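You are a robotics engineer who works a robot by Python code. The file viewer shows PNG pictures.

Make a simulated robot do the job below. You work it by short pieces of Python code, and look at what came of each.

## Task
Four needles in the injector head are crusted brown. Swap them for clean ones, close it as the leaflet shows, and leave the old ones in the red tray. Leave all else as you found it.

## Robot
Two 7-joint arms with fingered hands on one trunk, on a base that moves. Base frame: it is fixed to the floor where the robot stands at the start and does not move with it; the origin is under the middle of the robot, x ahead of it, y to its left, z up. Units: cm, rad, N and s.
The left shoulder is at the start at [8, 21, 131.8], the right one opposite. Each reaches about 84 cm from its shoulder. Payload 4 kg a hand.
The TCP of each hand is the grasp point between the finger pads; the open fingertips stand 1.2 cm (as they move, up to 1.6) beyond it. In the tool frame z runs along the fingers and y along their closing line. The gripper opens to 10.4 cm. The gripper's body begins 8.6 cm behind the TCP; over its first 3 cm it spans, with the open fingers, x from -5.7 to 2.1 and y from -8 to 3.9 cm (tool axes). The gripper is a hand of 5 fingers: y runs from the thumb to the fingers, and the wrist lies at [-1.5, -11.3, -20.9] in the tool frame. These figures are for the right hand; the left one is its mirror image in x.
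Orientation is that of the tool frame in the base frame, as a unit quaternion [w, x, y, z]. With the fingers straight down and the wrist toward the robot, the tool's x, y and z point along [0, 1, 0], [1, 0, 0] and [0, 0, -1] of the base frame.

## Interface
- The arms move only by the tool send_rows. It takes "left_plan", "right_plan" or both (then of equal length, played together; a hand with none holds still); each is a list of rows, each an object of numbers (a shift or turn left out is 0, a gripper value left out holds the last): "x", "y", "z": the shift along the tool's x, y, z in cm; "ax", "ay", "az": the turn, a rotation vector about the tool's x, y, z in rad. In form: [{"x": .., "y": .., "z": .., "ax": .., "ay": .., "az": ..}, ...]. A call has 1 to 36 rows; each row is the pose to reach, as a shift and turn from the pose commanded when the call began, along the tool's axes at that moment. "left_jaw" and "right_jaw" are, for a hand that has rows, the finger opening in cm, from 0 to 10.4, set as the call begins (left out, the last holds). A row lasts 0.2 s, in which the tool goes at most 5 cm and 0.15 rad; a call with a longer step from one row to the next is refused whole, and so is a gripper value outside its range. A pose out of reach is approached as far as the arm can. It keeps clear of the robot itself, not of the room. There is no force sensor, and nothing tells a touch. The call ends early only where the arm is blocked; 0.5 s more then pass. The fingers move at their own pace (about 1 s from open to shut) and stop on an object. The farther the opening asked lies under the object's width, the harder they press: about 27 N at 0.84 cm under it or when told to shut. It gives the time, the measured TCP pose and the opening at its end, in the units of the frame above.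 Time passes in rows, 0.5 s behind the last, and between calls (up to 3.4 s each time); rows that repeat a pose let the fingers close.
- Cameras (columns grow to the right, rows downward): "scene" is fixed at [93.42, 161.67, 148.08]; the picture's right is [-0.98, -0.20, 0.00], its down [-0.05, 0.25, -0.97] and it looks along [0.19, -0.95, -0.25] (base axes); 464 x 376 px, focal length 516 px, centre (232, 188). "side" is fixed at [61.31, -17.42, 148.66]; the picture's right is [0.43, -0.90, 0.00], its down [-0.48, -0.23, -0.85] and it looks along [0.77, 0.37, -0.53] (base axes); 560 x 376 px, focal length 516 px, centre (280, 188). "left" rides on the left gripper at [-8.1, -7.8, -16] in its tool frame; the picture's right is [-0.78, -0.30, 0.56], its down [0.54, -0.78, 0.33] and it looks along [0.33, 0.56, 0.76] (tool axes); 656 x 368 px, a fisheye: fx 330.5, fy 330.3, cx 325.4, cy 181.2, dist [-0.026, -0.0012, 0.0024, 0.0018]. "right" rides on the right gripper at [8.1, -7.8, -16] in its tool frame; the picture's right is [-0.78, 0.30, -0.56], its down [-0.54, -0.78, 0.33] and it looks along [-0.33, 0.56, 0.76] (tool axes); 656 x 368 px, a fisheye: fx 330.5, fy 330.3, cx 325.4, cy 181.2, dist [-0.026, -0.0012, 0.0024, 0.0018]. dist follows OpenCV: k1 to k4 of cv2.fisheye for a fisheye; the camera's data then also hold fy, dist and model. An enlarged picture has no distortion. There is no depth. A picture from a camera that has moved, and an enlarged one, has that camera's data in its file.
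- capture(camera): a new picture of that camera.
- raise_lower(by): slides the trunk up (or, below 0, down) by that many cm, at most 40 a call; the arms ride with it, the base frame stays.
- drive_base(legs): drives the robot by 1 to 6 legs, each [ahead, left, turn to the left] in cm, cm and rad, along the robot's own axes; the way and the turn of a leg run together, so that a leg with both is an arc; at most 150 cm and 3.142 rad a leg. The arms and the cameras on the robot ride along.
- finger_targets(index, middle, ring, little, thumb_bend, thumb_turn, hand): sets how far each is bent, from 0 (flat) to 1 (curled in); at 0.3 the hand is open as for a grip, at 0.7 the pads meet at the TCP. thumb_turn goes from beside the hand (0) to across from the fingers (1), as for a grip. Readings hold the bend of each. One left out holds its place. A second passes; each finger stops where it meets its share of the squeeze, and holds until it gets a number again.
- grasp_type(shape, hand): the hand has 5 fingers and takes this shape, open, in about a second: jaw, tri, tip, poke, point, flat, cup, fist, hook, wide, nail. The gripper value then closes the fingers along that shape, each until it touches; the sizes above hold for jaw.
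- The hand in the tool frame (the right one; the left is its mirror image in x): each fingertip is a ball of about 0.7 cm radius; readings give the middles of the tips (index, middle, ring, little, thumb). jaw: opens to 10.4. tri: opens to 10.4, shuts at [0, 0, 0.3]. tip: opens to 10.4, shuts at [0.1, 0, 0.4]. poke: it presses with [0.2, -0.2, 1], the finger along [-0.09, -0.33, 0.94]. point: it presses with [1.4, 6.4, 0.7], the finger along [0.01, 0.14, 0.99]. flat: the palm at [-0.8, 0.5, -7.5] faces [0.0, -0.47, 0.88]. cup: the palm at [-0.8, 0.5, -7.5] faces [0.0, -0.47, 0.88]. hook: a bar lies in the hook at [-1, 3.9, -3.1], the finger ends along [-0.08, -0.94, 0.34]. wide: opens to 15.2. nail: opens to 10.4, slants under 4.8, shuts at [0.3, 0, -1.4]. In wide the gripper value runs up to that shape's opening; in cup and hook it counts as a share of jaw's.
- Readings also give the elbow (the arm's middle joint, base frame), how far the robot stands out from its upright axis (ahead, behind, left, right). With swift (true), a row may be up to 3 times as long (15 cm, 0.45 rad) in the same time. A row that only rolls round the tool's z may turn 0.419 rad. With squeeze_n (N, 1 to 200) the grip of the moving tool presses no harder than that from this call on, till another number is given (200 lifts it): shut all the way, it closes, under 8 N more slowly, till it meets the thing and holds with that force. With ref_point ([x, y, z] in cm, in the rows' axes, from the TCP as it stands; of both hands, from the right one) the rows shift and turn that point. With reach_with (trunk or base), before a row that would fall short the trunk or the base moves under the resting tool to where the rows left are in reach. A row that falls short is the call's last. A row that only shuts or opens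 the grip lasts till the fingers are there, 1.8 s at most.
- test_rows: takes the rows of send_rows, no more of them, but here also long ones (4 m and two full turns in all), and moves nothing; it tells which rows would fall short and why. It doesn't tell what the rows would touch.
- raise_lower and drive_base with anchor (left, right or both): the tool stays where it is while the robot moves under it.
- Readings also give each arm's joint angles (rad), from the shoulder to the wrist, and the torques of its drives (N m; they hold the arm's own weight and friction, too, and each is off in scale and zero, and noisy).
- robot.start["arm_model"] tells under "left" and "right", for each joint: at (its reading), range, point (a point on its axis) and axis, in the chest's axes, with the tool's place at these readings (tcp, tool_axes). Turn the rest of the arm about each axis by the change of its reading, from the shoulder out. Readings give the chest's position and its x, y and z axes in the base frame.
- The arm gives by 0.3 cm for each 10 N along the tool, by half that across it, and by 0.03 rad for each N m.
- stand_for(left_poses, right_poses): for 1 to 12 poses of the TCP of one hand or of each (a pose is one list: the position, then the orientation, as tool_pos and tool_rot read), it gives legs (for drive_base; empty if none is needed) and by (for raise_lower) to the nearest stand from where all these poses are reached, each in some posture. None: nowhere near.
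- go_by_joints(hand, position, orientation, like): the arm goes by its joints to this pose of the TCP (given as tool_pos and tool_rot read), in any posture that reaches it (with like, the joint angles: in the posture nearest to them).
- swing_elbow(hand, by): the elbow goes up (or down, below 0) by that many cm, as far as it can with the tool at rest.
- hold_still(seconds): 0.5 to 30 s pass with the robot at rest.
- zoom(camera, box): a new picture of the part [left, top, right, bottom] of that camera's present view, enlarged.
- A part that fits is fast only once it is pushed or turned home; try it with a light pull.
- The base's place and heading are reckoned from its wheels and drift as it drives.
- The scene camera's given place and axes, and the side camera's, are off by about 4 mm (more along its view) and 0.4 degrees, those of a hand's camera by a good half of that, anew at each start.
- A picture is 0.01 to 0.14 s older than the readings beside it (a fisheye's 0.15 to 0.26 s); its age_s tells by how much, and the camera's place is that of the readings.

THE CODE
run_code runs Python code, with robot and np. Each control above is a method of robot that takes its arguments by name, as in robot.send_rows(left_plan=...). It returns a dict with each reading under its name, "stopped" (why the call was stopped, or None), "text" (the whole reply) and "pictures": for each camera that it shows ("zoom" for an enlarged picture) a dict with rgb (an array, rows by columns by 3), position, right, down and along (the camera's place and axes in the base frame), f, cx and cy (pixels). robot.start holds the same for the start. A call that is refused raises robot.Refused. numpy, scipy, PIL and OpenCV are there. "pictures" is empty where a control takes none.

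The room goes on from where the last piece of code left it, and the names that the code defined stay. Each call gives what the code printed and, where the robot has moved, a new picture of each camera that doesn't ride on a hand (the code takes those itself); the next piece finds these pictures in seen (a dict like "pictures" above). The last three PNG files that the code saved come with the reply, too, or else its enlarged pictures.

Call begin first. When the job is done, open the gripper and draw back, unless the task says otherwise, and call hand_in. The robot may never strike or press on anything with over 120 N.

Request:
begin()

```text
The code runs in /workdir/runs/start0.
time_s: 0.0
left_tool_pos: [51.51, 25.22, 117.63]
left_tool_rot: [0.0, 0.707, 0.707, -0.002]
left_opening: 10.38
left_shape: jaw
left_bend: [0.3, 0.3, 0.3, 0.3, 0.3, 0.97]
left_fingertips: [[-0.71, 5.76, 0.31], [1.04, 5.9, 0.4], [2.76, 5.98, 0.04], [4.35, 5.66, -1.95], [0.03, -5.88, 0.18]]
left_joint angles: [0.412, 0.883, -0.293, 1.843, 0.349, -2.016, 0.115]
left_joint torques: [0.01, 11.29, 1.79, 3.56, -0.09, 0.81, 0.01]
left_elbow: [27.99, 30.53, 111.26]
right_tool_pos: [45.3, -19.29, 111.68]
right_tool_rot: [-0.001, 0.707, 0.707, -0.001]
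right_opening: 10.37
right_shape: jaw
right_bend: [0.3, 0.3, 0.3, 0.3, 0.3, 0.97]
right_fingertips: [[0.61, 5.79, 0.31], [-1.08, 5.93, 0.43], [-2.8, 5.93, 0.02], [-4.34, 5.75, -1.94], [0.0, -5.89, 0.25]]
right_joint angles: [0.229, 0.564, -0.271, 2.122, 0.124, -2.014, 0.141]
right_joint torques: [-0.59, 8.5, 0.73, 3.2, -0.04, 0.91, 0.01]
right_elbow: [22.06, -24.96, 105.35]
trunk travel left (down, up): [-69.3, 14.7]
robot x, y, heading: [-0.07, -0.06, -0.003]
stands out: [59.2, 27.0, 36.2, 29.8]
chest position: [0.33, -0.02, 131.85]
chest axes: [[1.0, 0.0, -0.0026], [0.0, 1.0, -0.0002], [0.0026, 0.0002, 1.0]]
at 0 s; pictures: scene, side
```

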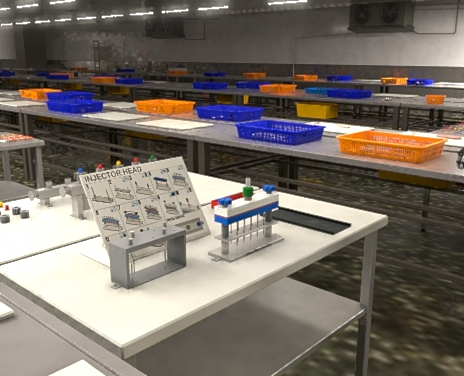

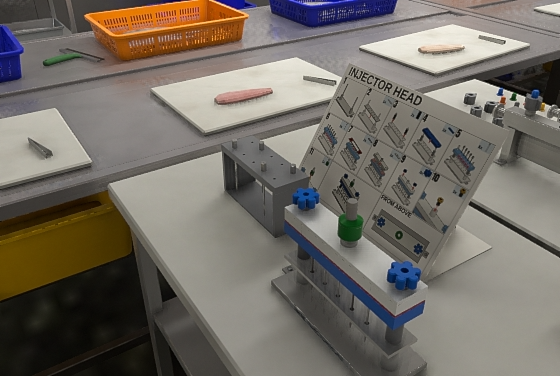

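```python
from PIL import Image
import os
print(robot.start.keys())
for k,v in robot.start.items():
    if k not in('pictures','text'): print(k,v)
for c,p in robot.start['pictures'].items():
    print(c,{k:v for k,v in p.items() if k!='rgb'})
def save(p,name,scale=1):
    im=Image.fromarray(p['rgb'] if isinstance(p,dict) else p)
    if scale!=1: im=im.resize((int(im.width*scale),int(im.height*scale)),Image.LANCZOS)
    im.save(name)
r=robot.zoom(camera='side',box=[290,50,520,290]); print(r['text']); save(r['pictures']['zoom'],'a.png')
r=robot.zoom(camera='scene',box=[70,150,220,260]); save(r['pictures']['zoom'],'b.png')
r=robot.zoom(camera='scene',box=[190,160,360,280]); save(r['pictures']['zoom'],'c.png')
print(r['pictures']['zoom']['rgb'].shape)
```

```text
dict_keys(['stopped', 'text', 'time_s', 'left_tool_pos', 'left_tool_rot', 'left_opening', 'left_shape', 'left_bend', 'left_fingertips', 'left_joint angles', 'left_joint torques', 'left_elbow', 'right_tool_pos', 'right_tool_rot', 'right_opening', 'right_shape', 'right_bend', 'right_fingertips', 'right_joint angles', 'right_joint torques', 'right_elbow', 'trunk travel left (down, up)', 'robot x, y, heading', 'stands out', 'chest position', 'chest axes', 'pictures', 'arm_model'])
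stopped None
time_s 0.0
left_tool_pos [51.51, 25.22, 117.63]
left_tool_rot [0.0, 0.707, 0.707, -0.002]
left_opening 10.38
left_shape jaw
left_bend [0.3, 0.3, 0.3, 0.3, 0.3, 0.97]
left_fingertips [[-0.71, 5.76, 0.31], [1.04, 5.9, 0.4], [2.76, 5.98, 0.04], [4.35, 5.66, -1.95], [0.03, -5.88, 0.18]]
left_joint angles [0.412, 0.883, -0.293, 1.843, 0.349, -2.016, 0.115]
left_joint torques [0.01, 11.29, 1.79, 3.56, -0.09, 0.81, 0.01]
left_elbow [27.99, 30.53, 111.26]
right_tool_pos [45.3, -19.29, 111.68]
right_tool_rot [-0.001, 0.707, 0.707, -0.001]
right_opening 10.37
right_shape jaw
right_bend [0.3, 0.3, 0.3, 0.3, 0.3, 0.97]
right_fingertips [[0.61, 5.79, 0.31], [-1.08, 5.93, 0.43], [-2.8, 5.93, 0.02], [-4.34, 5.75, -1.94], [0.0, -5.89, 0.25]]
right_joint angles [0.229, 0.564, -0.271, 2.122, 0.124, -2.014, 0.141]
right_joint torques [-0.59, 8.5, 0.73, 3.2, -0.04, 0.91, 0.01]
right_elbow [22.06, -24.96, 105.35]
trunk travel left (down, up) [-69.3, 14.7]
robot x, y, heading [-0.07, -0.06, -0.003]
stands out [59.2, 27.0, 36.2, 29.8]
chest position [0.33, -0.02, 131.85]
chest axes [[1.0, 0.0, -0.0026], [0.0, 1.0, -0.0002], [0.0026, 0.0002, 1.0]]
arm_model {'left': {'at': [0.41277, 0.88383, -0.29252, 1.84324, 0.34941, -2.01516, 0.11537], 'range': [[-1.8675, 1.8675], [-1.15192, 2.16421], [-2.56563, 2.56563], [0.03491, 2.56563], [-2.86234, 2.86234], [-2.00713, 2.00713], [-3.00197, 3.00197]], 'point': [[7.64, 20.97, 7.03], [7.66, 20.97, 0.03], [14.05, 23.76, -5.66], [27.62, 30.32, -20.42], [30.25, 28.74, -11.1], [39.52, 26.62, 6.95], [43.75, 26.62, 1.37]], 'axis': [[-0.0026, -0.0002, 1.0], [0.4011, -0.916, 0.0008], [-0.7099, -0.3103, 0.6322], [0.2171, -0.9504, -0.2227], [-0.4543, 0.1036, -0.8848], [-0.0919, -0.9934, -0.0691], [-0.6049, 0.0005, 0.7963]], 'slides': [False, False, False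, False, False, False, False], 'tcp': [50.94, 25.11, -13.93], 'tool_axes': [[0.0003, 1.0, -0.0005], [1.0, -0.0003, 0.0038], [0.0038, -0.0005, -1.0]]}, 'right': {'at': [0.22794, 0.56339, -0.27053, 2.12249, 0.12462, -2.01411, 0.14207], 'range': [[-1.8675, 1.8675], [-1.15192, 2.16421], [-2.56563, 2.56563], [0.03491, 2.56563], [-2.86234, 2.86234], [-2.00713, 2.00713], [-3.00197, 3.00197]], 'point': [[7.64, -21.03, 7.02], [7.66, -21.03, 0.02], [12.36, -22.12, -7.57], [21.63, -24.8, -26.33], [24.19, -23.44, -16.96], [33.41, -20.83, 1.04], [37.65, -20.83, -4.53]], 'axis': [[0.0026, 0.0002, -1.0], [-0.2259, -0.9741, -0.0008], [0.5224, -0.1204, -0.8442], [0.0021, -0.9898, 0.1425], [0.4523, 0.128, 0.8826], [0.1129, -0.9899, 0.0857], [0.6051, 0.0001, -0.7962]], 'slides': [False, False, False, False, False, False, False], 'tcp': [44.85, -19.33, -19.83], 'tool_axes': [[-0.0002, 1.0, 0.0], [1.0, 0.0002, 0.0041], [0.0041, 0.0, -1.0]]}}
scene {'position': array([ 93.42, 161.67, 148.08]), 'right': array([-0.9806, -0.1962,  0.    ]), 'down': array([-0.0495,  0.2473, -0.9677]), 'along': array([ 0.1899, -0.9489, -0.2522]), 'f': 516.5, 'cx': 232.0, 'cy': 188.0, 'age_s': 0.093}
right {'position': array([ 37.55, -11.17, 127.72]), 'right': array([ 0.2971, -0.7747,  0.5583]), 'down': array([-0.7761, -0.5366, -0.3314]), 'along': array([ 0.5563, -0.3348, -0.7606]), 'f': 330.5, 'cx': 325.4, 'cy': 181.2, 'fy': 330.3, 'dist': array([-0.026 , -0.0012,  0.0024,  0.0018]), 'model': 'fisheye', 'age_s': 0.196}
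left {'position': array([ 43.7 ,  17.17, 133.57]), 'right': array([-0.2958, -0.7765, -0.5564]), 'down': array([-0.7763,  0.5348, -0.3335]), 'along': array([ 0.5565,  0.3333, -0.761 ]), 'f': 330.5, 'cx': 325.4, 'cy': 181.2, 'fy': 330.3, 'dist': array([-0.026 , -0.0012,  0.0024,  0.0018]), 'model': 'fisheye', 'age_s': 0.203}
side {'position': array([ 61.31, -17.42, 148.66]), 'right': array([ 0.4338, -0.901 ,  0.    ]), 'down': array([-0.4758, -0.2291, -0.8492]), 'along': array([ 0.7651,  0.3684, -0.5281]), 'f': 515.5, 'cx': 280.0, 'cy': 188.0, 'age_s': 0.088}
1.57 times; it has an f, cx and cy of its own
(376, 464, 3)
at 0 s; pictures: a.png, b.png, c.png
```

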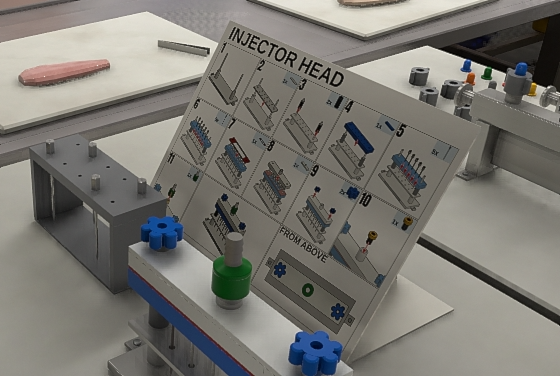

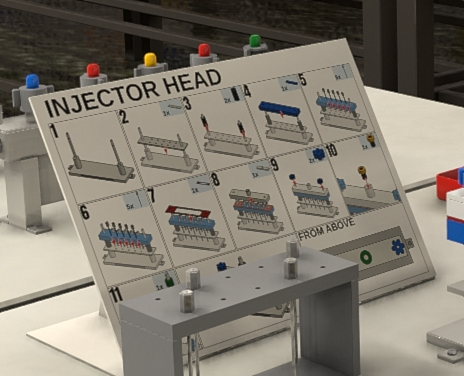

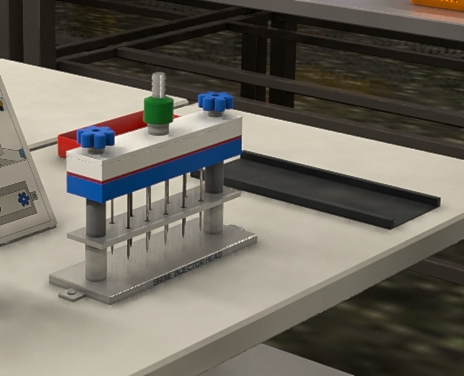

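```python
def Z(cam,box,name,scale=2):
    r=robot.zoom(camera=cam,box=box); p=r['pictures']['zoom']; save(p,name,scale); return p
Z('side',[320,70,420,150],'a.png')
Z('side',[400,100,500,175],'b.png')
Z('side',[295,125,395,205],'c.png')
```

```text
at 0 s; pictures: a.png, b.png, c.png
```

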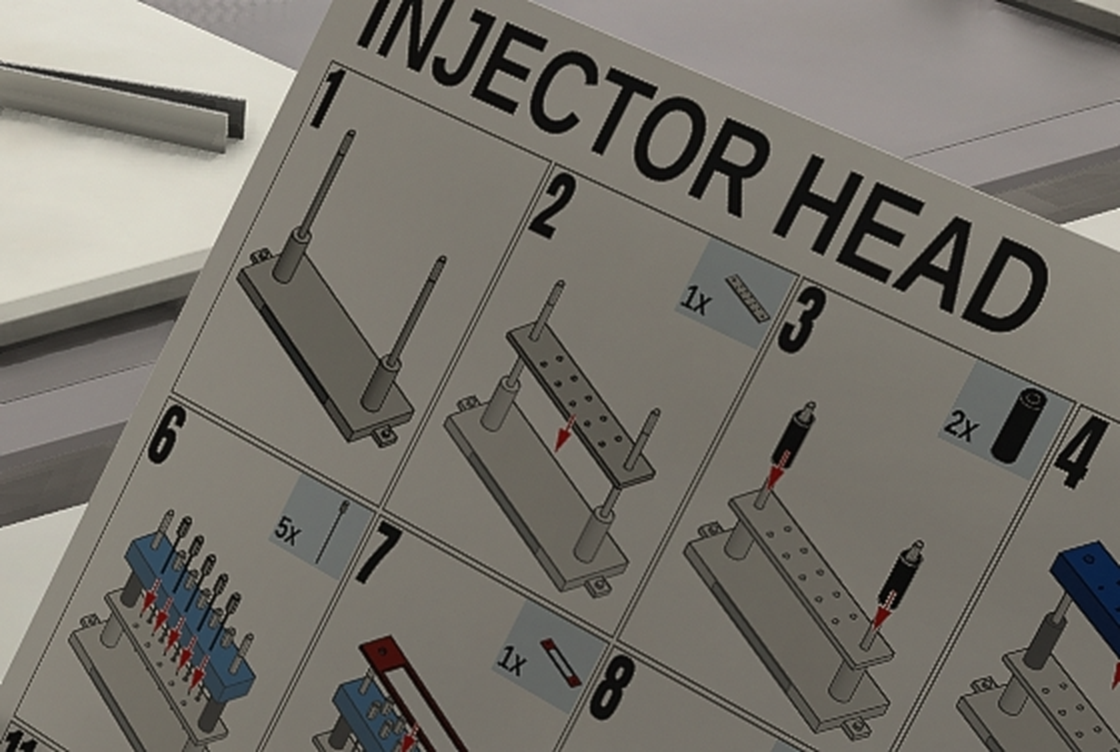

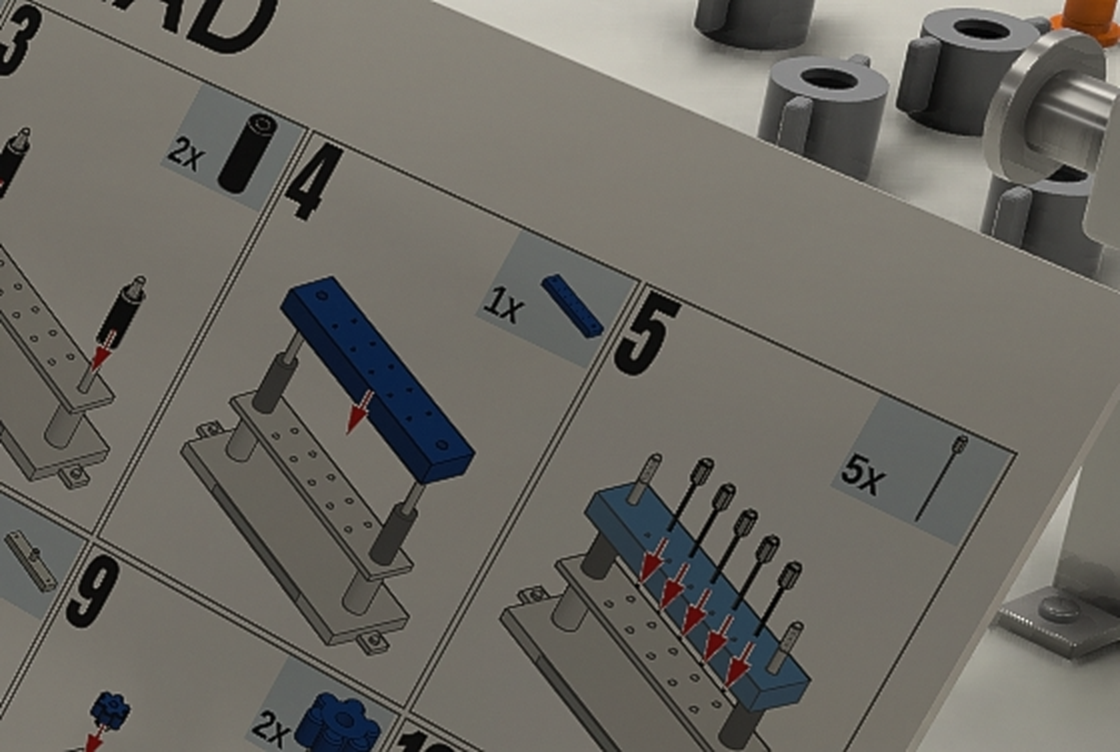

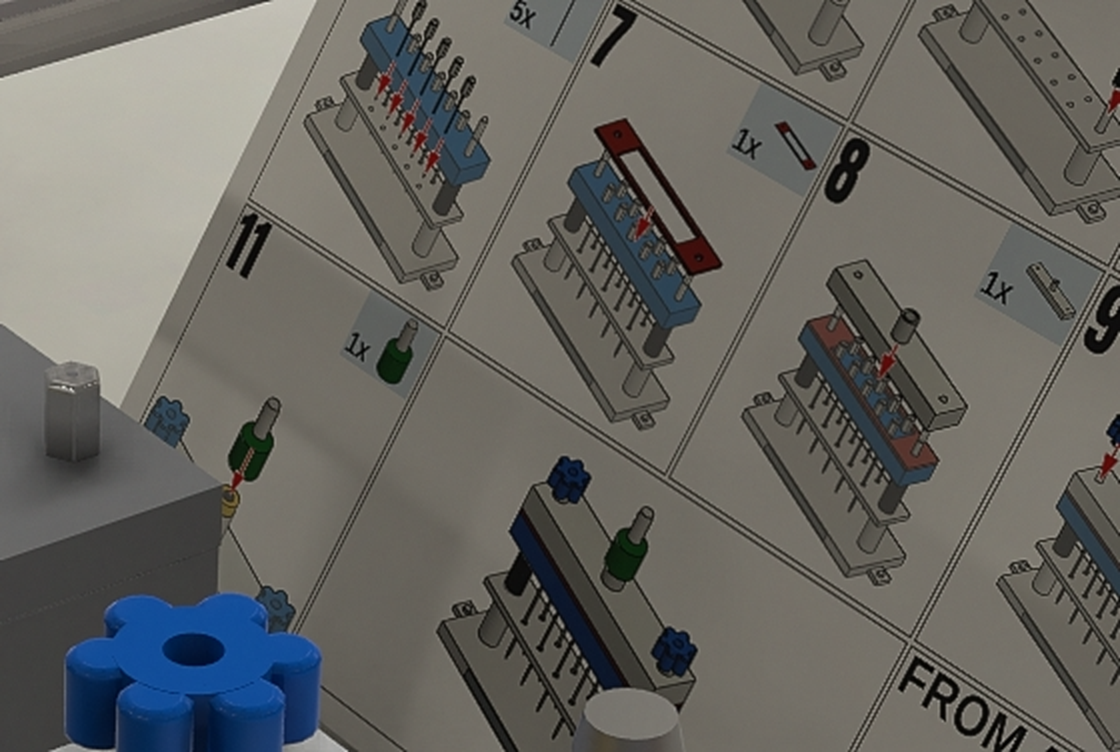

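```python
Z('side',[365,150,475,235],'a.png')
Z('side',[310,170,450,280],'b.png')
a=robot.capture(camera='left')['pictures']['left']; b=robot.capture(camera='right')['pictures']['right']
save(np.vstack([a['rgb'],b['rgb']]),'c.png',1.4)
```

```text
at 0 s; pictures: a.png, b.png, c.png
```

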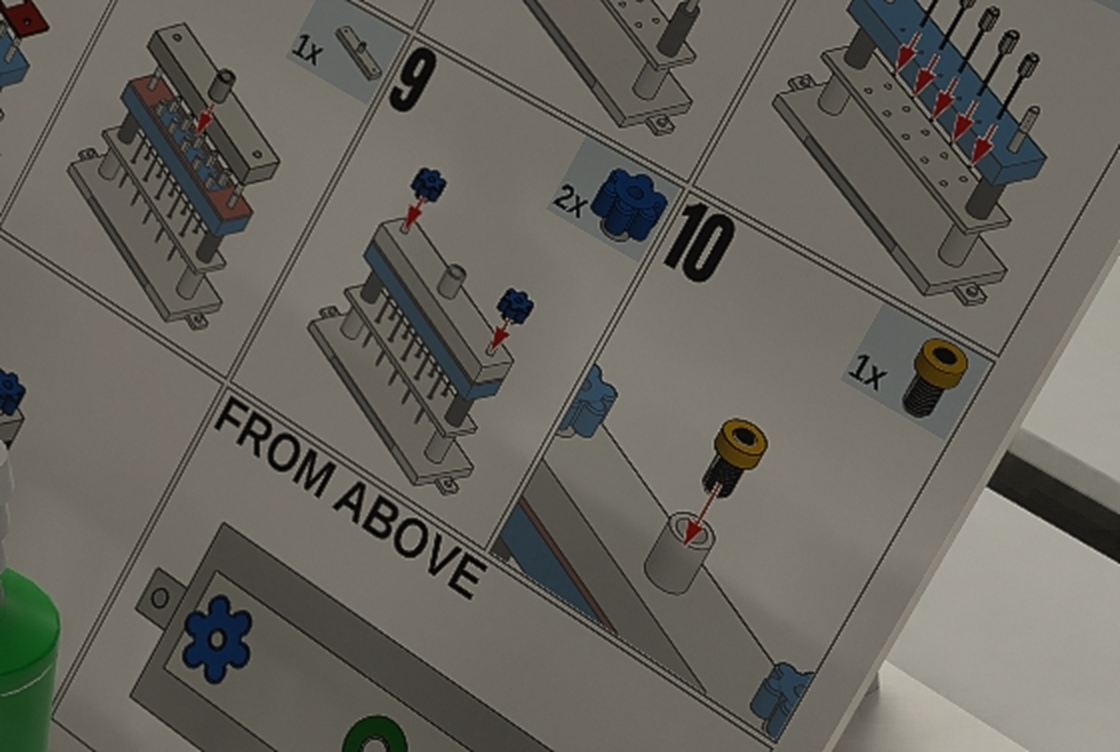

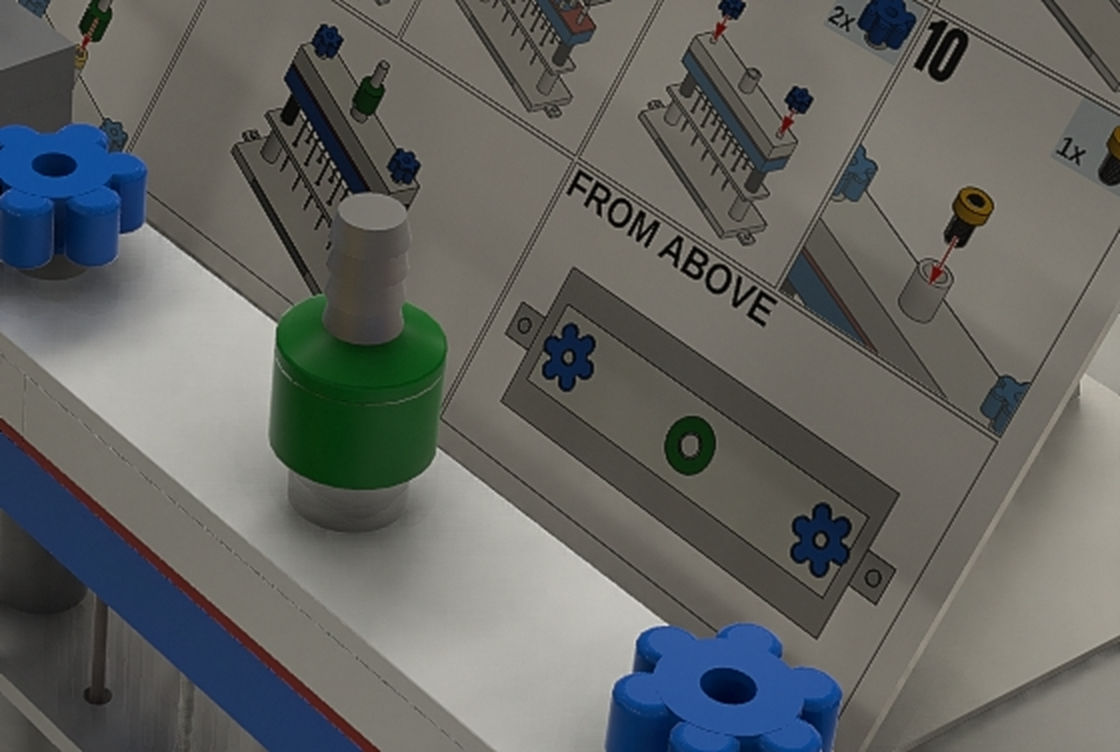

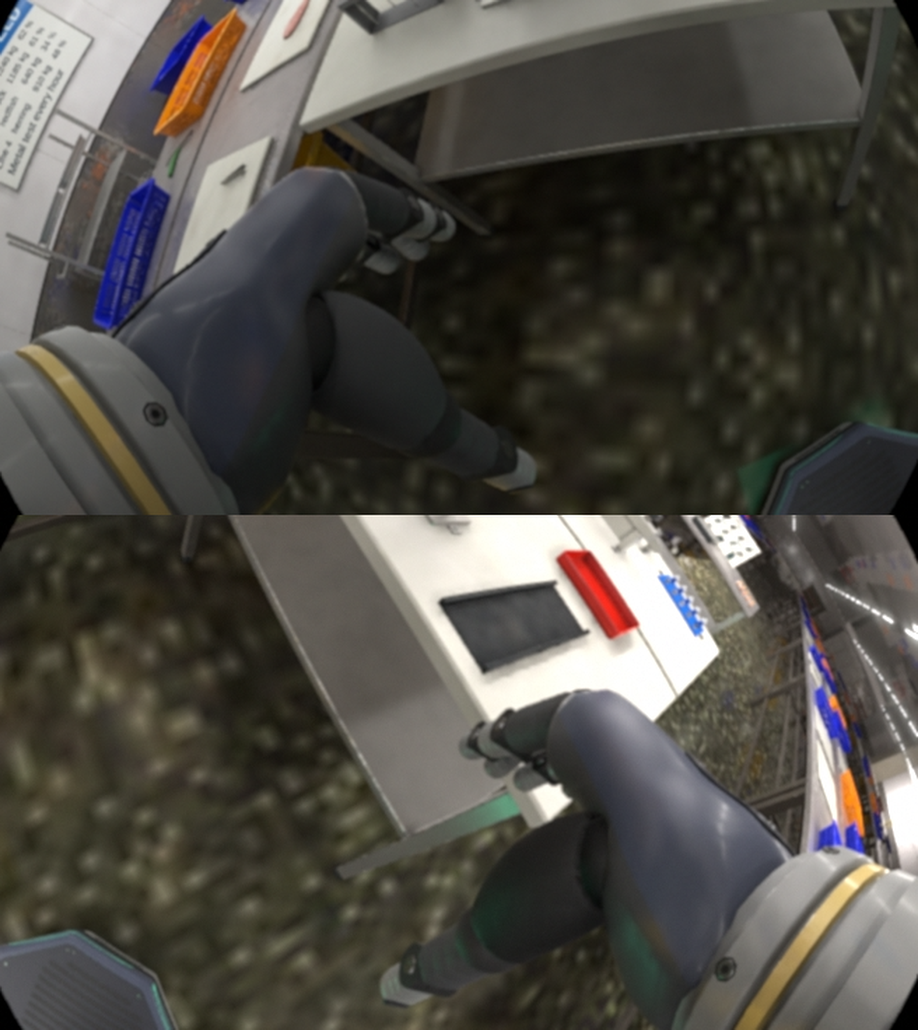

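```python
Z('side',[210,125,330,245],'a.png')
Z('side',[260,230,440,376],'b.png')
Z('scene',[100,215,200,295],'c.png')
```

```text
at 0 s; pictures: a.png, b.png, c.png
```

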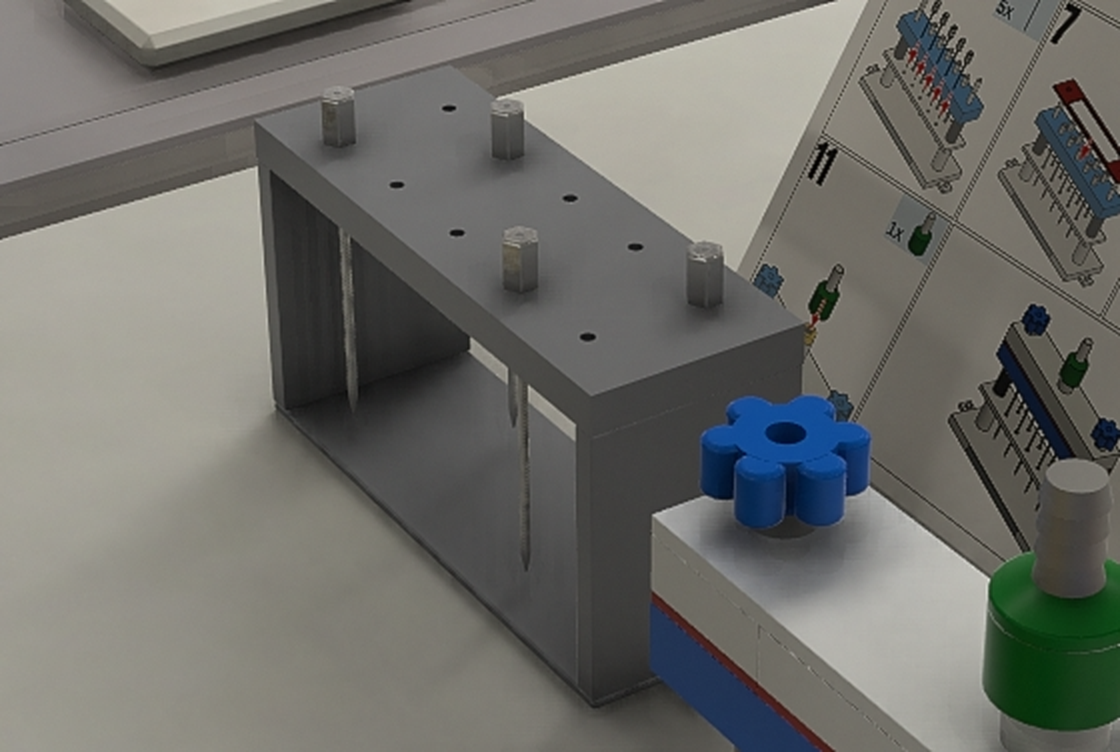

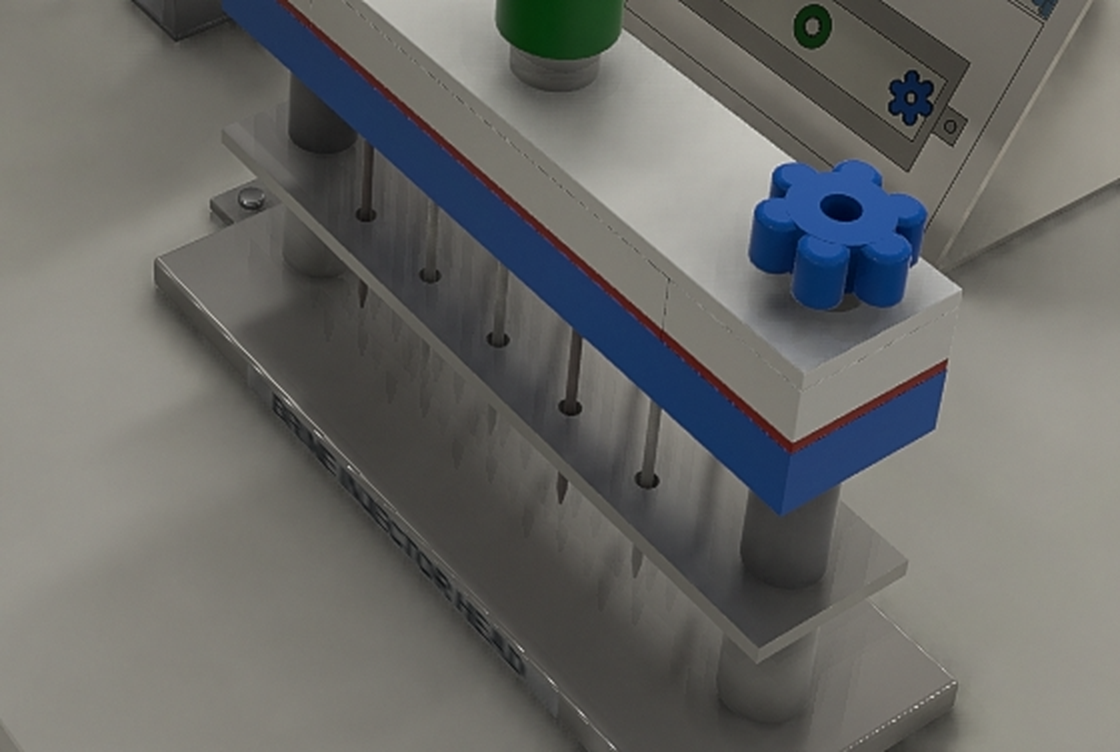

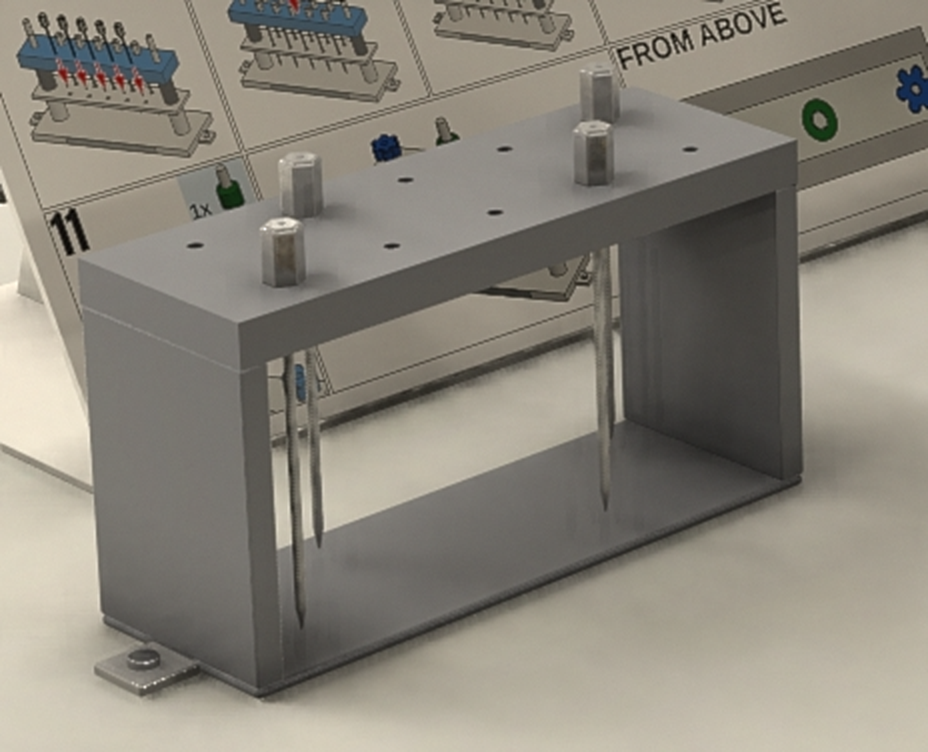

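```python
Z('scene',[205,175,295,265],'a.png',2.4)
Z('side',[275,180,385,260],'b.png')
Z('side',[345,245,445,335],'c.png')
```

```text
at 0 s; pictures: a.png, b.png, c.png
```

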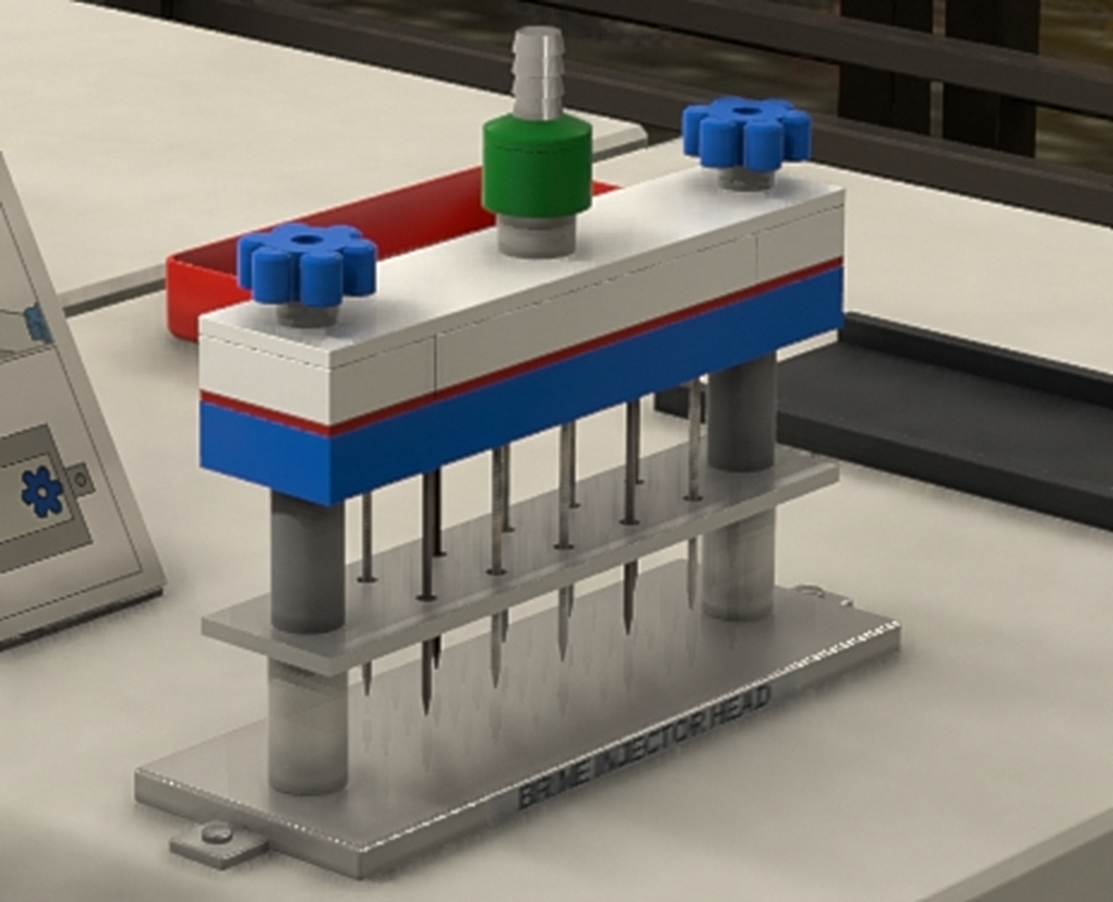

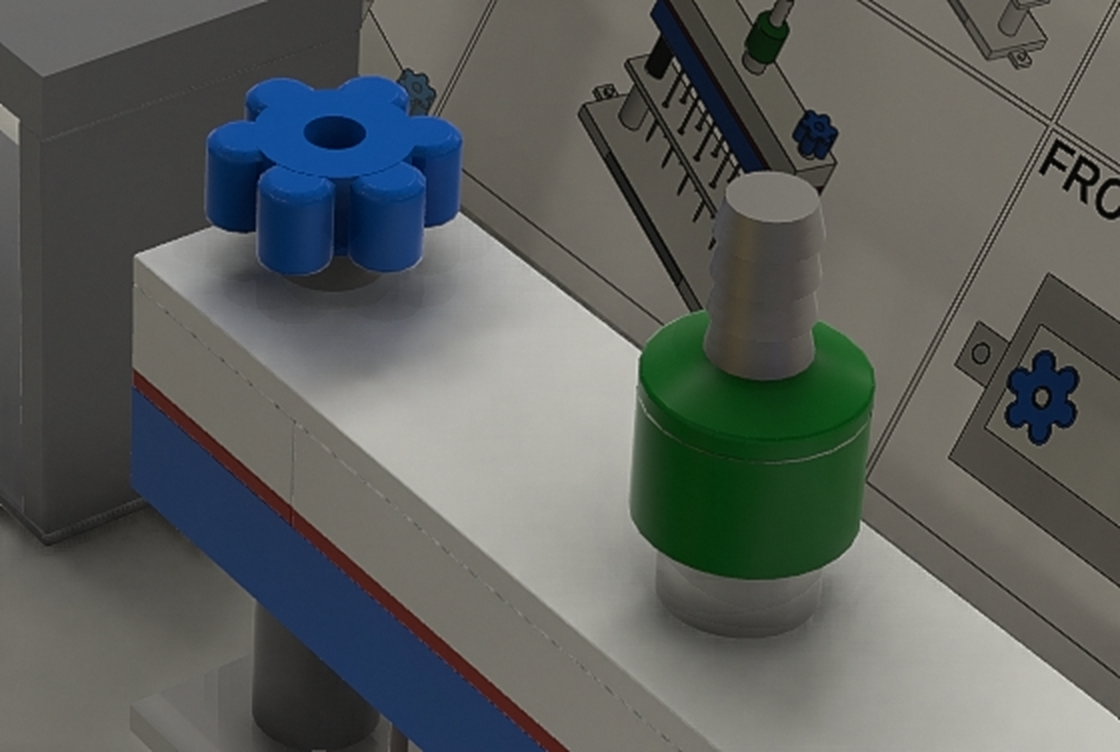

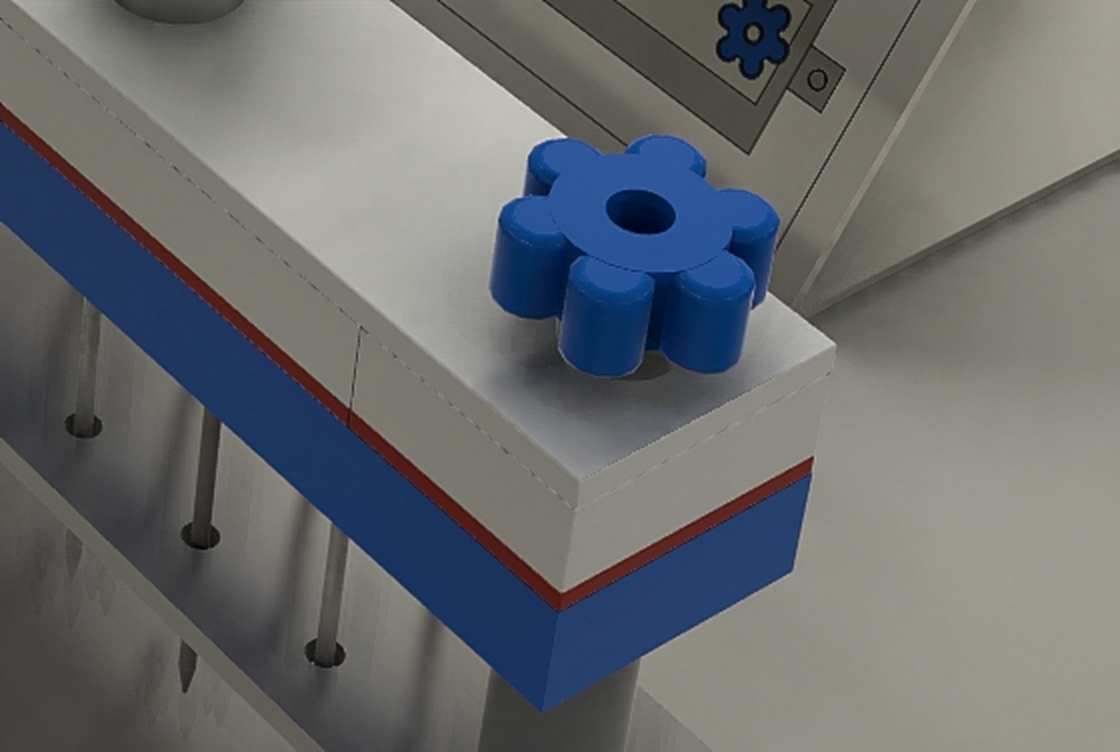

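```python
import cv2, time
from PIL import ImageDraw
from scipy.spatial.transform import Rotation as Rot
from scipy.optimize import least_squares
np.set_printoptions(precision=3,suppress=True,linewidth=160)
def camR(p): return np.array([p['right'],p['down'],p['along']])
def ray(p,u,v):
    if p.get('model')=='fisheye':
        K=np.array([[p['f'],0,p['cx']],[0,p['fy'],p['cy']],[0,0,1.]])
        q=cv2.fisheye.undistortPoints(np.array([[[u,v]]],float),K,np.array(p['dist']))[0,0]
        d=np.array([q[0],q[1],1])
    else:
        d=np.array([(u-p['cx'])/p['f'],(v-p['cy'])/p.get('fy',p['f']),1])
    d=camR(p).T@d
    return np.array(p['position'],float),d/np.linalg.norm(d)
def proj(p,X):
    q=camR(p)@(np.array(X,float)-p['position'])
    if p.get('model')=='fisheye':
        r=np.hypot(q[0],q[1]); th=np.arctan2(r,q[2]); k=p['dist']
        td=th*(1+k[0]*th**2+k[1]*th**4+k[2]*th**6+k[3]*th**8)
        return np.array([p['cx']+p['f']*td*q[0]/r,p['cy']+p['fy']*td*q[1]/r])
    return np.array([p['cx']+p['f']*q[0]/q[2],p['cy']+p.get('fy',p['f'])*q[1]/q[2]])
def tri(rays):
    A=np.zeros((3,3));b=np.zeros(3)
    for o,d in rays:
        M=np.eye(3)-np.outer(d,d);A+=M;b+=M@o
    X=np.linalg.solve(A,b)
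    return X,[round(float(np.linalg.norm(np.cross(X-o,d))),3) for o,d in rays]
def onz(r,z):
    o,d=r; return o+d*(z-o[2])/d[2]
def zp(cam,box): return robot.zoom(camera=cam,box=box)['pictures']['zoom']
S1=zp('side',[275,180,385,260]); S2=zp('side',[345,245,445,335]); S3=zp('side',[260,230,440,376]); S4=zp('side',[210,125,330,245])
C1=zp('scene',[205,175,295,265]); C2=zp('scene',[100,215,200,295])
print({k:v for k,v in S1.items() if k!='rgb'})
def T(a,ua,sa,b,ub,sb): return tri([ray(a,ua[0]/sa,ua[1]/sa),ray(b,ub[0]/sb,ub[1]/sb)])
print('knobL',T(S1,(334,131),2,C1,(307,239),2.4))
print('knobR',T(S2,(640,211),2,C1,(746,110),2.4))
print('barb top',T(S1,(772,196),2,C1,(538,30),2.4))
print('lid FL',T(S1,(134,256),2,C1,(331,350),2.4))
print('lid FR',T(S2,(580,479),2,C1,(844,188),2.4))
print('blk FR bot',T(S2,(542,712),2,C1,(843,327),2.4))
print('blk FL bot',T(S1,(132,488),2,C1,(331,506),2.4))
print('base FL top',T(S3,(155,260),2,C1,(360,850),2.4))
print('base FL bot',T(S3,(155,288),2,C1,(360,877),2.4))
for n,a,b in [('n1',(366,214),(426,598)),('n2',(430,275),(496,572)),('n3',(498,340),(563,546)),('n4',(570,408),(629,521)),('n5',(647,481),(692,497))]:
    print(n,T(S3,a,2,C1,b,2.4))
for n,a,b in [('rackF1',(338,93),(282,224)),('rackB2',(507,105),(300,158)),('rackF4',(520,233),(593,127)),('rackB5',(705,248),(599,71)),('F2',(397,185),(392,245)),('F3',(457,233),(495,212)),('F5',(588,337),(690,149)),('B1',(449,108),(195,245)),('B3',(570,198),(405,180)),('B4',(635,247),(505,149)),('tipF1',(353,412),(302,629)),('tipF4',(526,572),(606,512))]:
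    print(n,T(S4,a,2,C2,b,2))
```

```text
{'position': array([ 61.31, -17.42, 148.66]), 'right': array([ 0.434, -0.901,  0.   ]), 'down': array([-0.476, -0.229, -0.849]), 'along': array([ 0.765,  0.368, -0.528]), 'f': 2422.7, 'cx': 45.0, 'cy': 37.6, 'age_s': 0.088}
knobL (array([126.172,   9.188, 103.963]), [0.044, 0.044])
knobR (array([114.792,  -9.728, 103.929]), [0.026, 0.026])
barb top (array([120.474,  -0.274, 108.716]), [0.03, 0.03])
lid FL (array([124.758,  12.293, 101.342]), [0.034, 0.034])
lid FR (array([111.401,  -9.985, 101.279]), [0.044, 0.044])
blk FR bot (array([111.322, -10.001,  96.286]), [0.04, 0.04])
blk FL bot (array([124.769,  12.315,  96.292]), [0.039, 0.039])
base FL top (array([123.464,  14.238,  85.724]), [0.03, 0.03])
base FL bot (array([123.389,  14.145,  84.685]), [0.104, 0.104])
n1 (array([122.91 ,   6.257,  91.265]), [0.038, 0.038])
n2 (array([121.129,   3.328,  91.258]), [0.034, 0.034])
n3 (array([119.367,   0.39 ,  91.253]), [0.007, 0.007])
n4 (array([117.591,  -2.535,  91.264]), [0.004, 0.004])
n5 (array([115.845,  -5.472,  91.246]), [0.014, 0.014])
rackF1 (array([147.468,  35.002,  98.496]), [0.032, 0.032])
rackB2 (array([149.187,  29.312,  98.493]), [0.036, 0.036])
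rackF4 (array([141.235,  24.725,  98.518]), [0.065, 0.065])
rackB5 (array([142.964,  19.033,  98.443]), [0.099, 0.099])
F2 (array([145.383,  31.579,  96.715]), [0.014, 0.014])
F3 (array([143.309,  28.156,  96.708]), [0.017, 0.017])
F5 (array([139.157,  21.277,  96.706]), [0.025, 0.025])
B1 (array([151.278,  32.747,  96.705]), [0.007, 0.007])
B3 (array([147.124,  25.878,  96.696]), [0.02, 0.02])
B4 (array([145.017,  22.441,  96.699]), [0.021, 0.021])
tipF1 (array([147.482,  35.08 ,  85.427]), [0.037, 0.037])
tipF4 (array([141.232,  24.728,  85.366]), [0.025, 0.025])
at 0 s; pictures: 021_zoom.png, 022_zoom.png, 023_zoom.png
```

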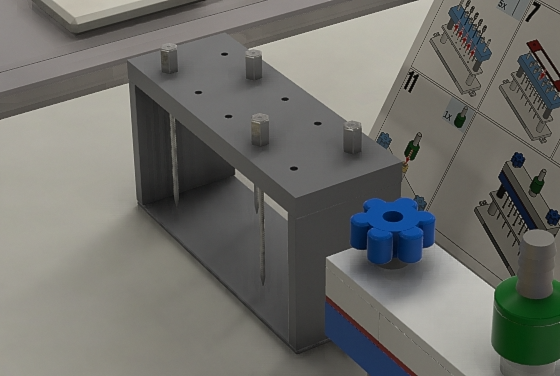

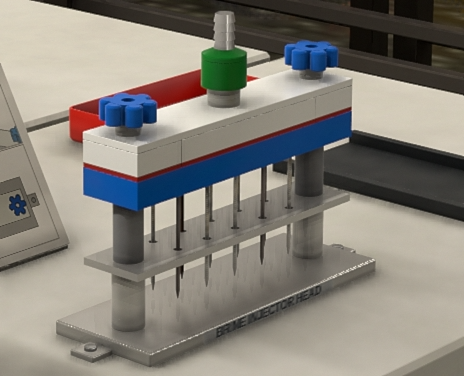

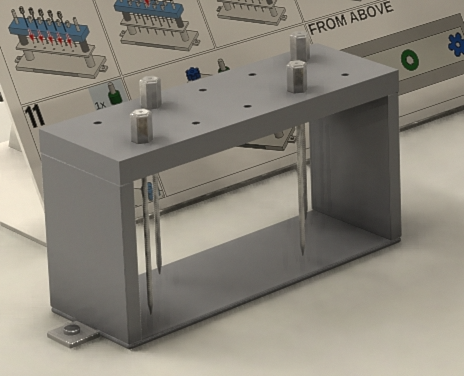

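```python
O=np.array([120.48,-0.27,0]); ang=np.arctan2(18.916,11.38)-np.pi/2; print(ang)
RT=np.array([[np.cos(ang),-np.sin(ang),0],[np.sin(ang),np.cos(ang),0],[0,0,1]])
def toT(X): return RT.T@(np.array(X,float)-O)
def toB(U): return RT@np.array(U,float)+O
P0=robot.start['pictures']
for n,X in dict(n1=[122.91,6.257,91.265],n2=[121.129,3.328,91.258],n3=[119.367,.39,91.25],n5=[115.845,-5.472,91.25],lidFL=[124.758,12.293,101.3],lidFR=[111.401,-9.985,101.3],F1=[147.468,35.002,98.5],B2=[149.187,29.312,98.5],F4=[141.235,24.725,98.5],B5=[142.964,19.033,98.4],side=P0['side']['position'],scene=P0['scene']['position'],rob=[0,0,0]).items(): print(n,toT(X))
for n,uv in dict(tFL=(123,346),tFR=(387,216),tBL=(0,265),blkFR=(351,225),blkFL=(334,231),redFL=(218,201)).items(): print(n,toT(onz(ray(P0['scene'],*uv),84.7)))
print('side tFL',toT(onz(ray(P0['side'],108,185),84.7)))
for n,uv in dict(b1=(441,603-515),b2=(484,671-515),b3=(588,633-515),b4=(554,583-515),r1=(558,553-515),r2=(586,551-515),r3=(638,626-515),r4=(610,638-515)).items(): print(n,toT(onz(ray(P0['right'],uv[0]/1.4,uv[1]/1.4),86 if n[0]=='b' else 87.5)))
for n,uv in dict(leafTL=((351,64),(76,178)),leafTR=((506,131),(181,156))).items():
    X,e=T(P0['side'],uv[0],1,P0['scene'],uv[1],1); print(n,toT(X),e)
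Z('right',[290,10,480,130],'a.png',1.5)
save(P0['scene'],'b.png',2)
```

```text
-0.541600357397287
n1 [-1.282  6.846 91.265]
n2 [-1.299  3.418 91.258]
n3 [-1.294 -0.008 91.25 ]
n5 [-1.29  -6.847 91.25 ]
lidFL [ -2.811  12.97  101.3  ]
lidFR [ -2.771 -13.005 101.3  ]
F1 [ 4.943 44.137 98.5  ]
B2 [ 9.349 40.147 98.5  ]
F4 [ 4.9   32.117 98.5  ]
B5 [ 9.315 28.131 98.4  ]
side [-41.861 -45.198 148.66 ]
scene [-106.669  124.814  148.08 ]
rob [-103.377  -61.877    0.   ]
tFL [-19.28   65.157  84.7  ]
tFR [-19.113 -63.926  84.7  ]
tBL [46.568 63.293 84.7  ]
blkFR [-14.133 -44.132  84.7  ]
blkFL [-13.002 -33.789  84.7  ]
redFL [ 46.339 -33.833  84.7  ]
side tFL [-18.831  64.301  84.7  ]
b1 [-16.118 -30.413  86.   ]
b2 [-16.119 -42.349  86.   ]
b3 [ 17.703 -42.41   86.   ]
b4 [ 17.334 -30.221  86.   ]
r1 [ 24.467 -23.691  87.5  ]
r2 [ 39.3   -23.169  87.5  ]
r3 [ 40.233 -45.112  87.5  ]
r4 [ 22.256 -45.273  87.5  ]
leafTL [ 34.637  41.92  110.55 ] [0.026, 0.026]
leafTR [ 32.748  -0.457 111.416] [0.215, 0.215]
at 0 s; pictures: a.png, b.png
```

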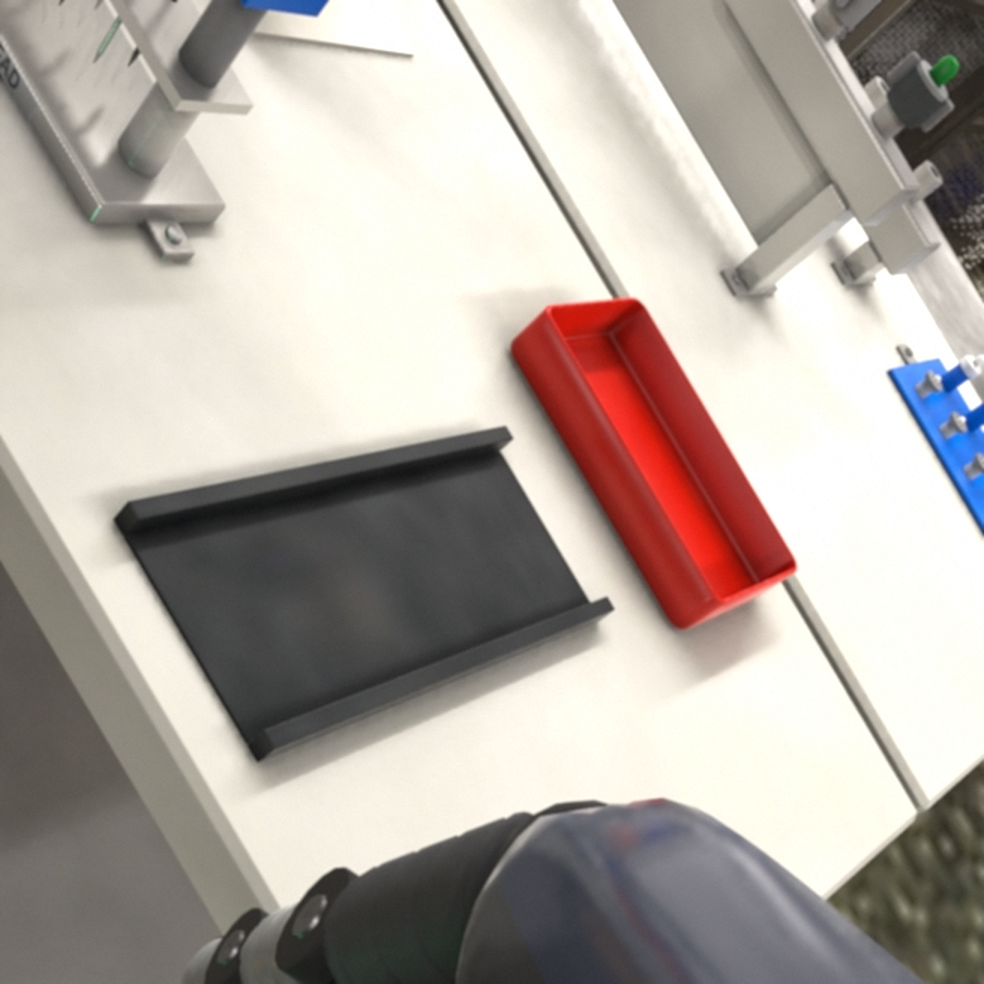

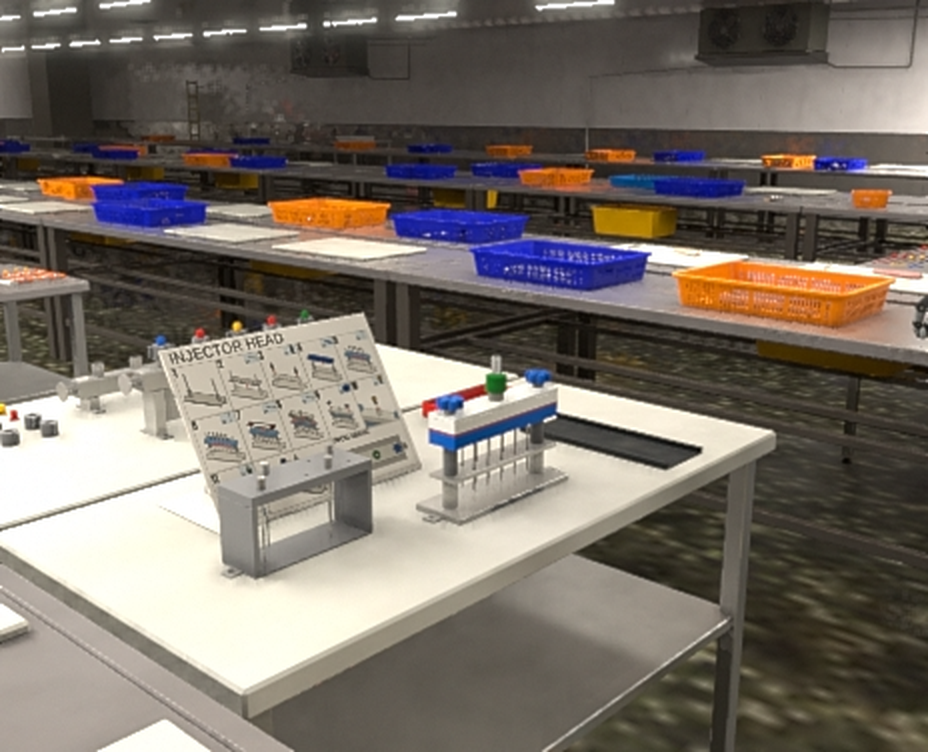

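```python
AM=robot.start['arm_model']
def fk(hand,q,full=False):
    m=AM[hand]; R=np.eye(3); t=np.zeros(3); pts=[];axs=[]
    for i in range(7):
        a=np.array(m['axis'][i]);a/=np.linalg.norm(a); p=np.array(m['point'][i])
        pts.append(R@p+t); axs.append(R@a)
        Ri=Rot.from_rotvec(a*(q[i]-m['at'][i])).as_matrix()
        t=t+R@(p-Ri@p); R=R@Ri
    P=R@np.array(m['tcp'])+t; Rt=R@np.array(m['tool_axes']).T
    return (P,Rt,np.array(pts),np.array(axs)) if full else (P,Rt)
def ik(hand,P,R,q0,it=60):
    lim=np.array(AM[hand]['range']); q=np.clip(np.array(q0,float),lim[:,0]+.02,lim[:,1]-.02)
    for k in range(it):
        p,r,pts,axs=fk(hand,q,True)
        e=np.r_[P-p,20*Rot.from_matrix(R@r.T).as_rotvec()]
        if np.linalg.norm(e)<0.02: return q,np.linalg.norm(e)
        J=np.vstack([np.cross(axs,p-pts).T,20*axs.T])
        free=np.ones(7)
        for _ in range(3):
            Jf=J*free; dq=Jf.T@np.linalg.solve(Jf@Jf.T+1.0*np.eye(6),e)
            bad=((q<=lim[:,0]+.021)&(dq<0))|((q>=lim[:,1]-.021)&(dq>0))
            if not bad.any(): break
            free[bad]=0
        dq*=min(1,0.3/np.abs(dq).max())
        q=np.clip(q+dq,lim[:,0]+.02,lim[:,1]-.02)
    return q,np.linalg.norm(e)
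RD=np.array([[0,1,0],[1,0,0],[0,0,-1.]]).T
def Rz(a): return Rot.from_rotvec([0,0,a]).as_matrix()
def Ry(a): return Rot.from_rotvec([0,a,0]).as_matrix()
def Rx(a): return Rot.from_rotvec([a,0,0]).as_matrix()
def yawrange(hand,P,y0=0.5):
    q,e=ik(hand,P,Rz(y0)@RD,AM[hand]['at'],150)
    if e>.1: return None
    out=[]
    for s in(-1,1):
        qq=q.copy();y=y0
        while abs(y)<3.5:
            q2,e=ik(hand,P,Rz(y+s*.1)@RD,qq,25)
            if e>.1:break
            qq=q2;y+=s*.1
        out.append(int(np.degrees(y)))
    return out
t0=time.time()
for zc in(131.85,144):
  for x in(45,52,58):
    print(zc,x,[(y,yawrange('right',np.array([x,y,103-zc]))) for y in(-35,-20,-10,0,11,25)])
print(time.time()-t0)
```

```text
131.85 45 [(-35, [-200, 189]), (-20, [-200, 200]), (-10, [-183, 200]), (0, [-160, 200]), (11, [-114, 183]), (25, [-40, 126])]
131.85 52 [(-35, [-194, 166]), (-20, [-183, 194]), (-10, [-166, 200]), (0, [-126, 166]), (11, [-80, 137]), (25, [-22, 97])]
131.85 58 [(-35, [-143, 97]), (-20, [-143, 131]), (-10, [-120, 131]), (0, [-91, 120]), (11, [-57, 103]), (25, [0, 68])]
144 45 [(-35, [-200, 177]), (-20, [-194, 200]), (-10, [-177, 200]), (0, [-148, 200]), (11, [-91, 154]), (25, [-22, 108])]
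144 52 [(-35, [-171, 120]), (-20, [-171, 177]), (-10, [-148, 160]), (0, [-103, 143]), (11, [-63, 120]), (25, [-5, 80])]
144 58 [(-35, [-126, 80]), (-20, [-120, 108]), (-10, [-103, 114]), (0, [-74, 108]), (11, [-40, 91]), (25, None)]
6.701681613922119
at 0 s; pictures: none, as the robot has not moved
```

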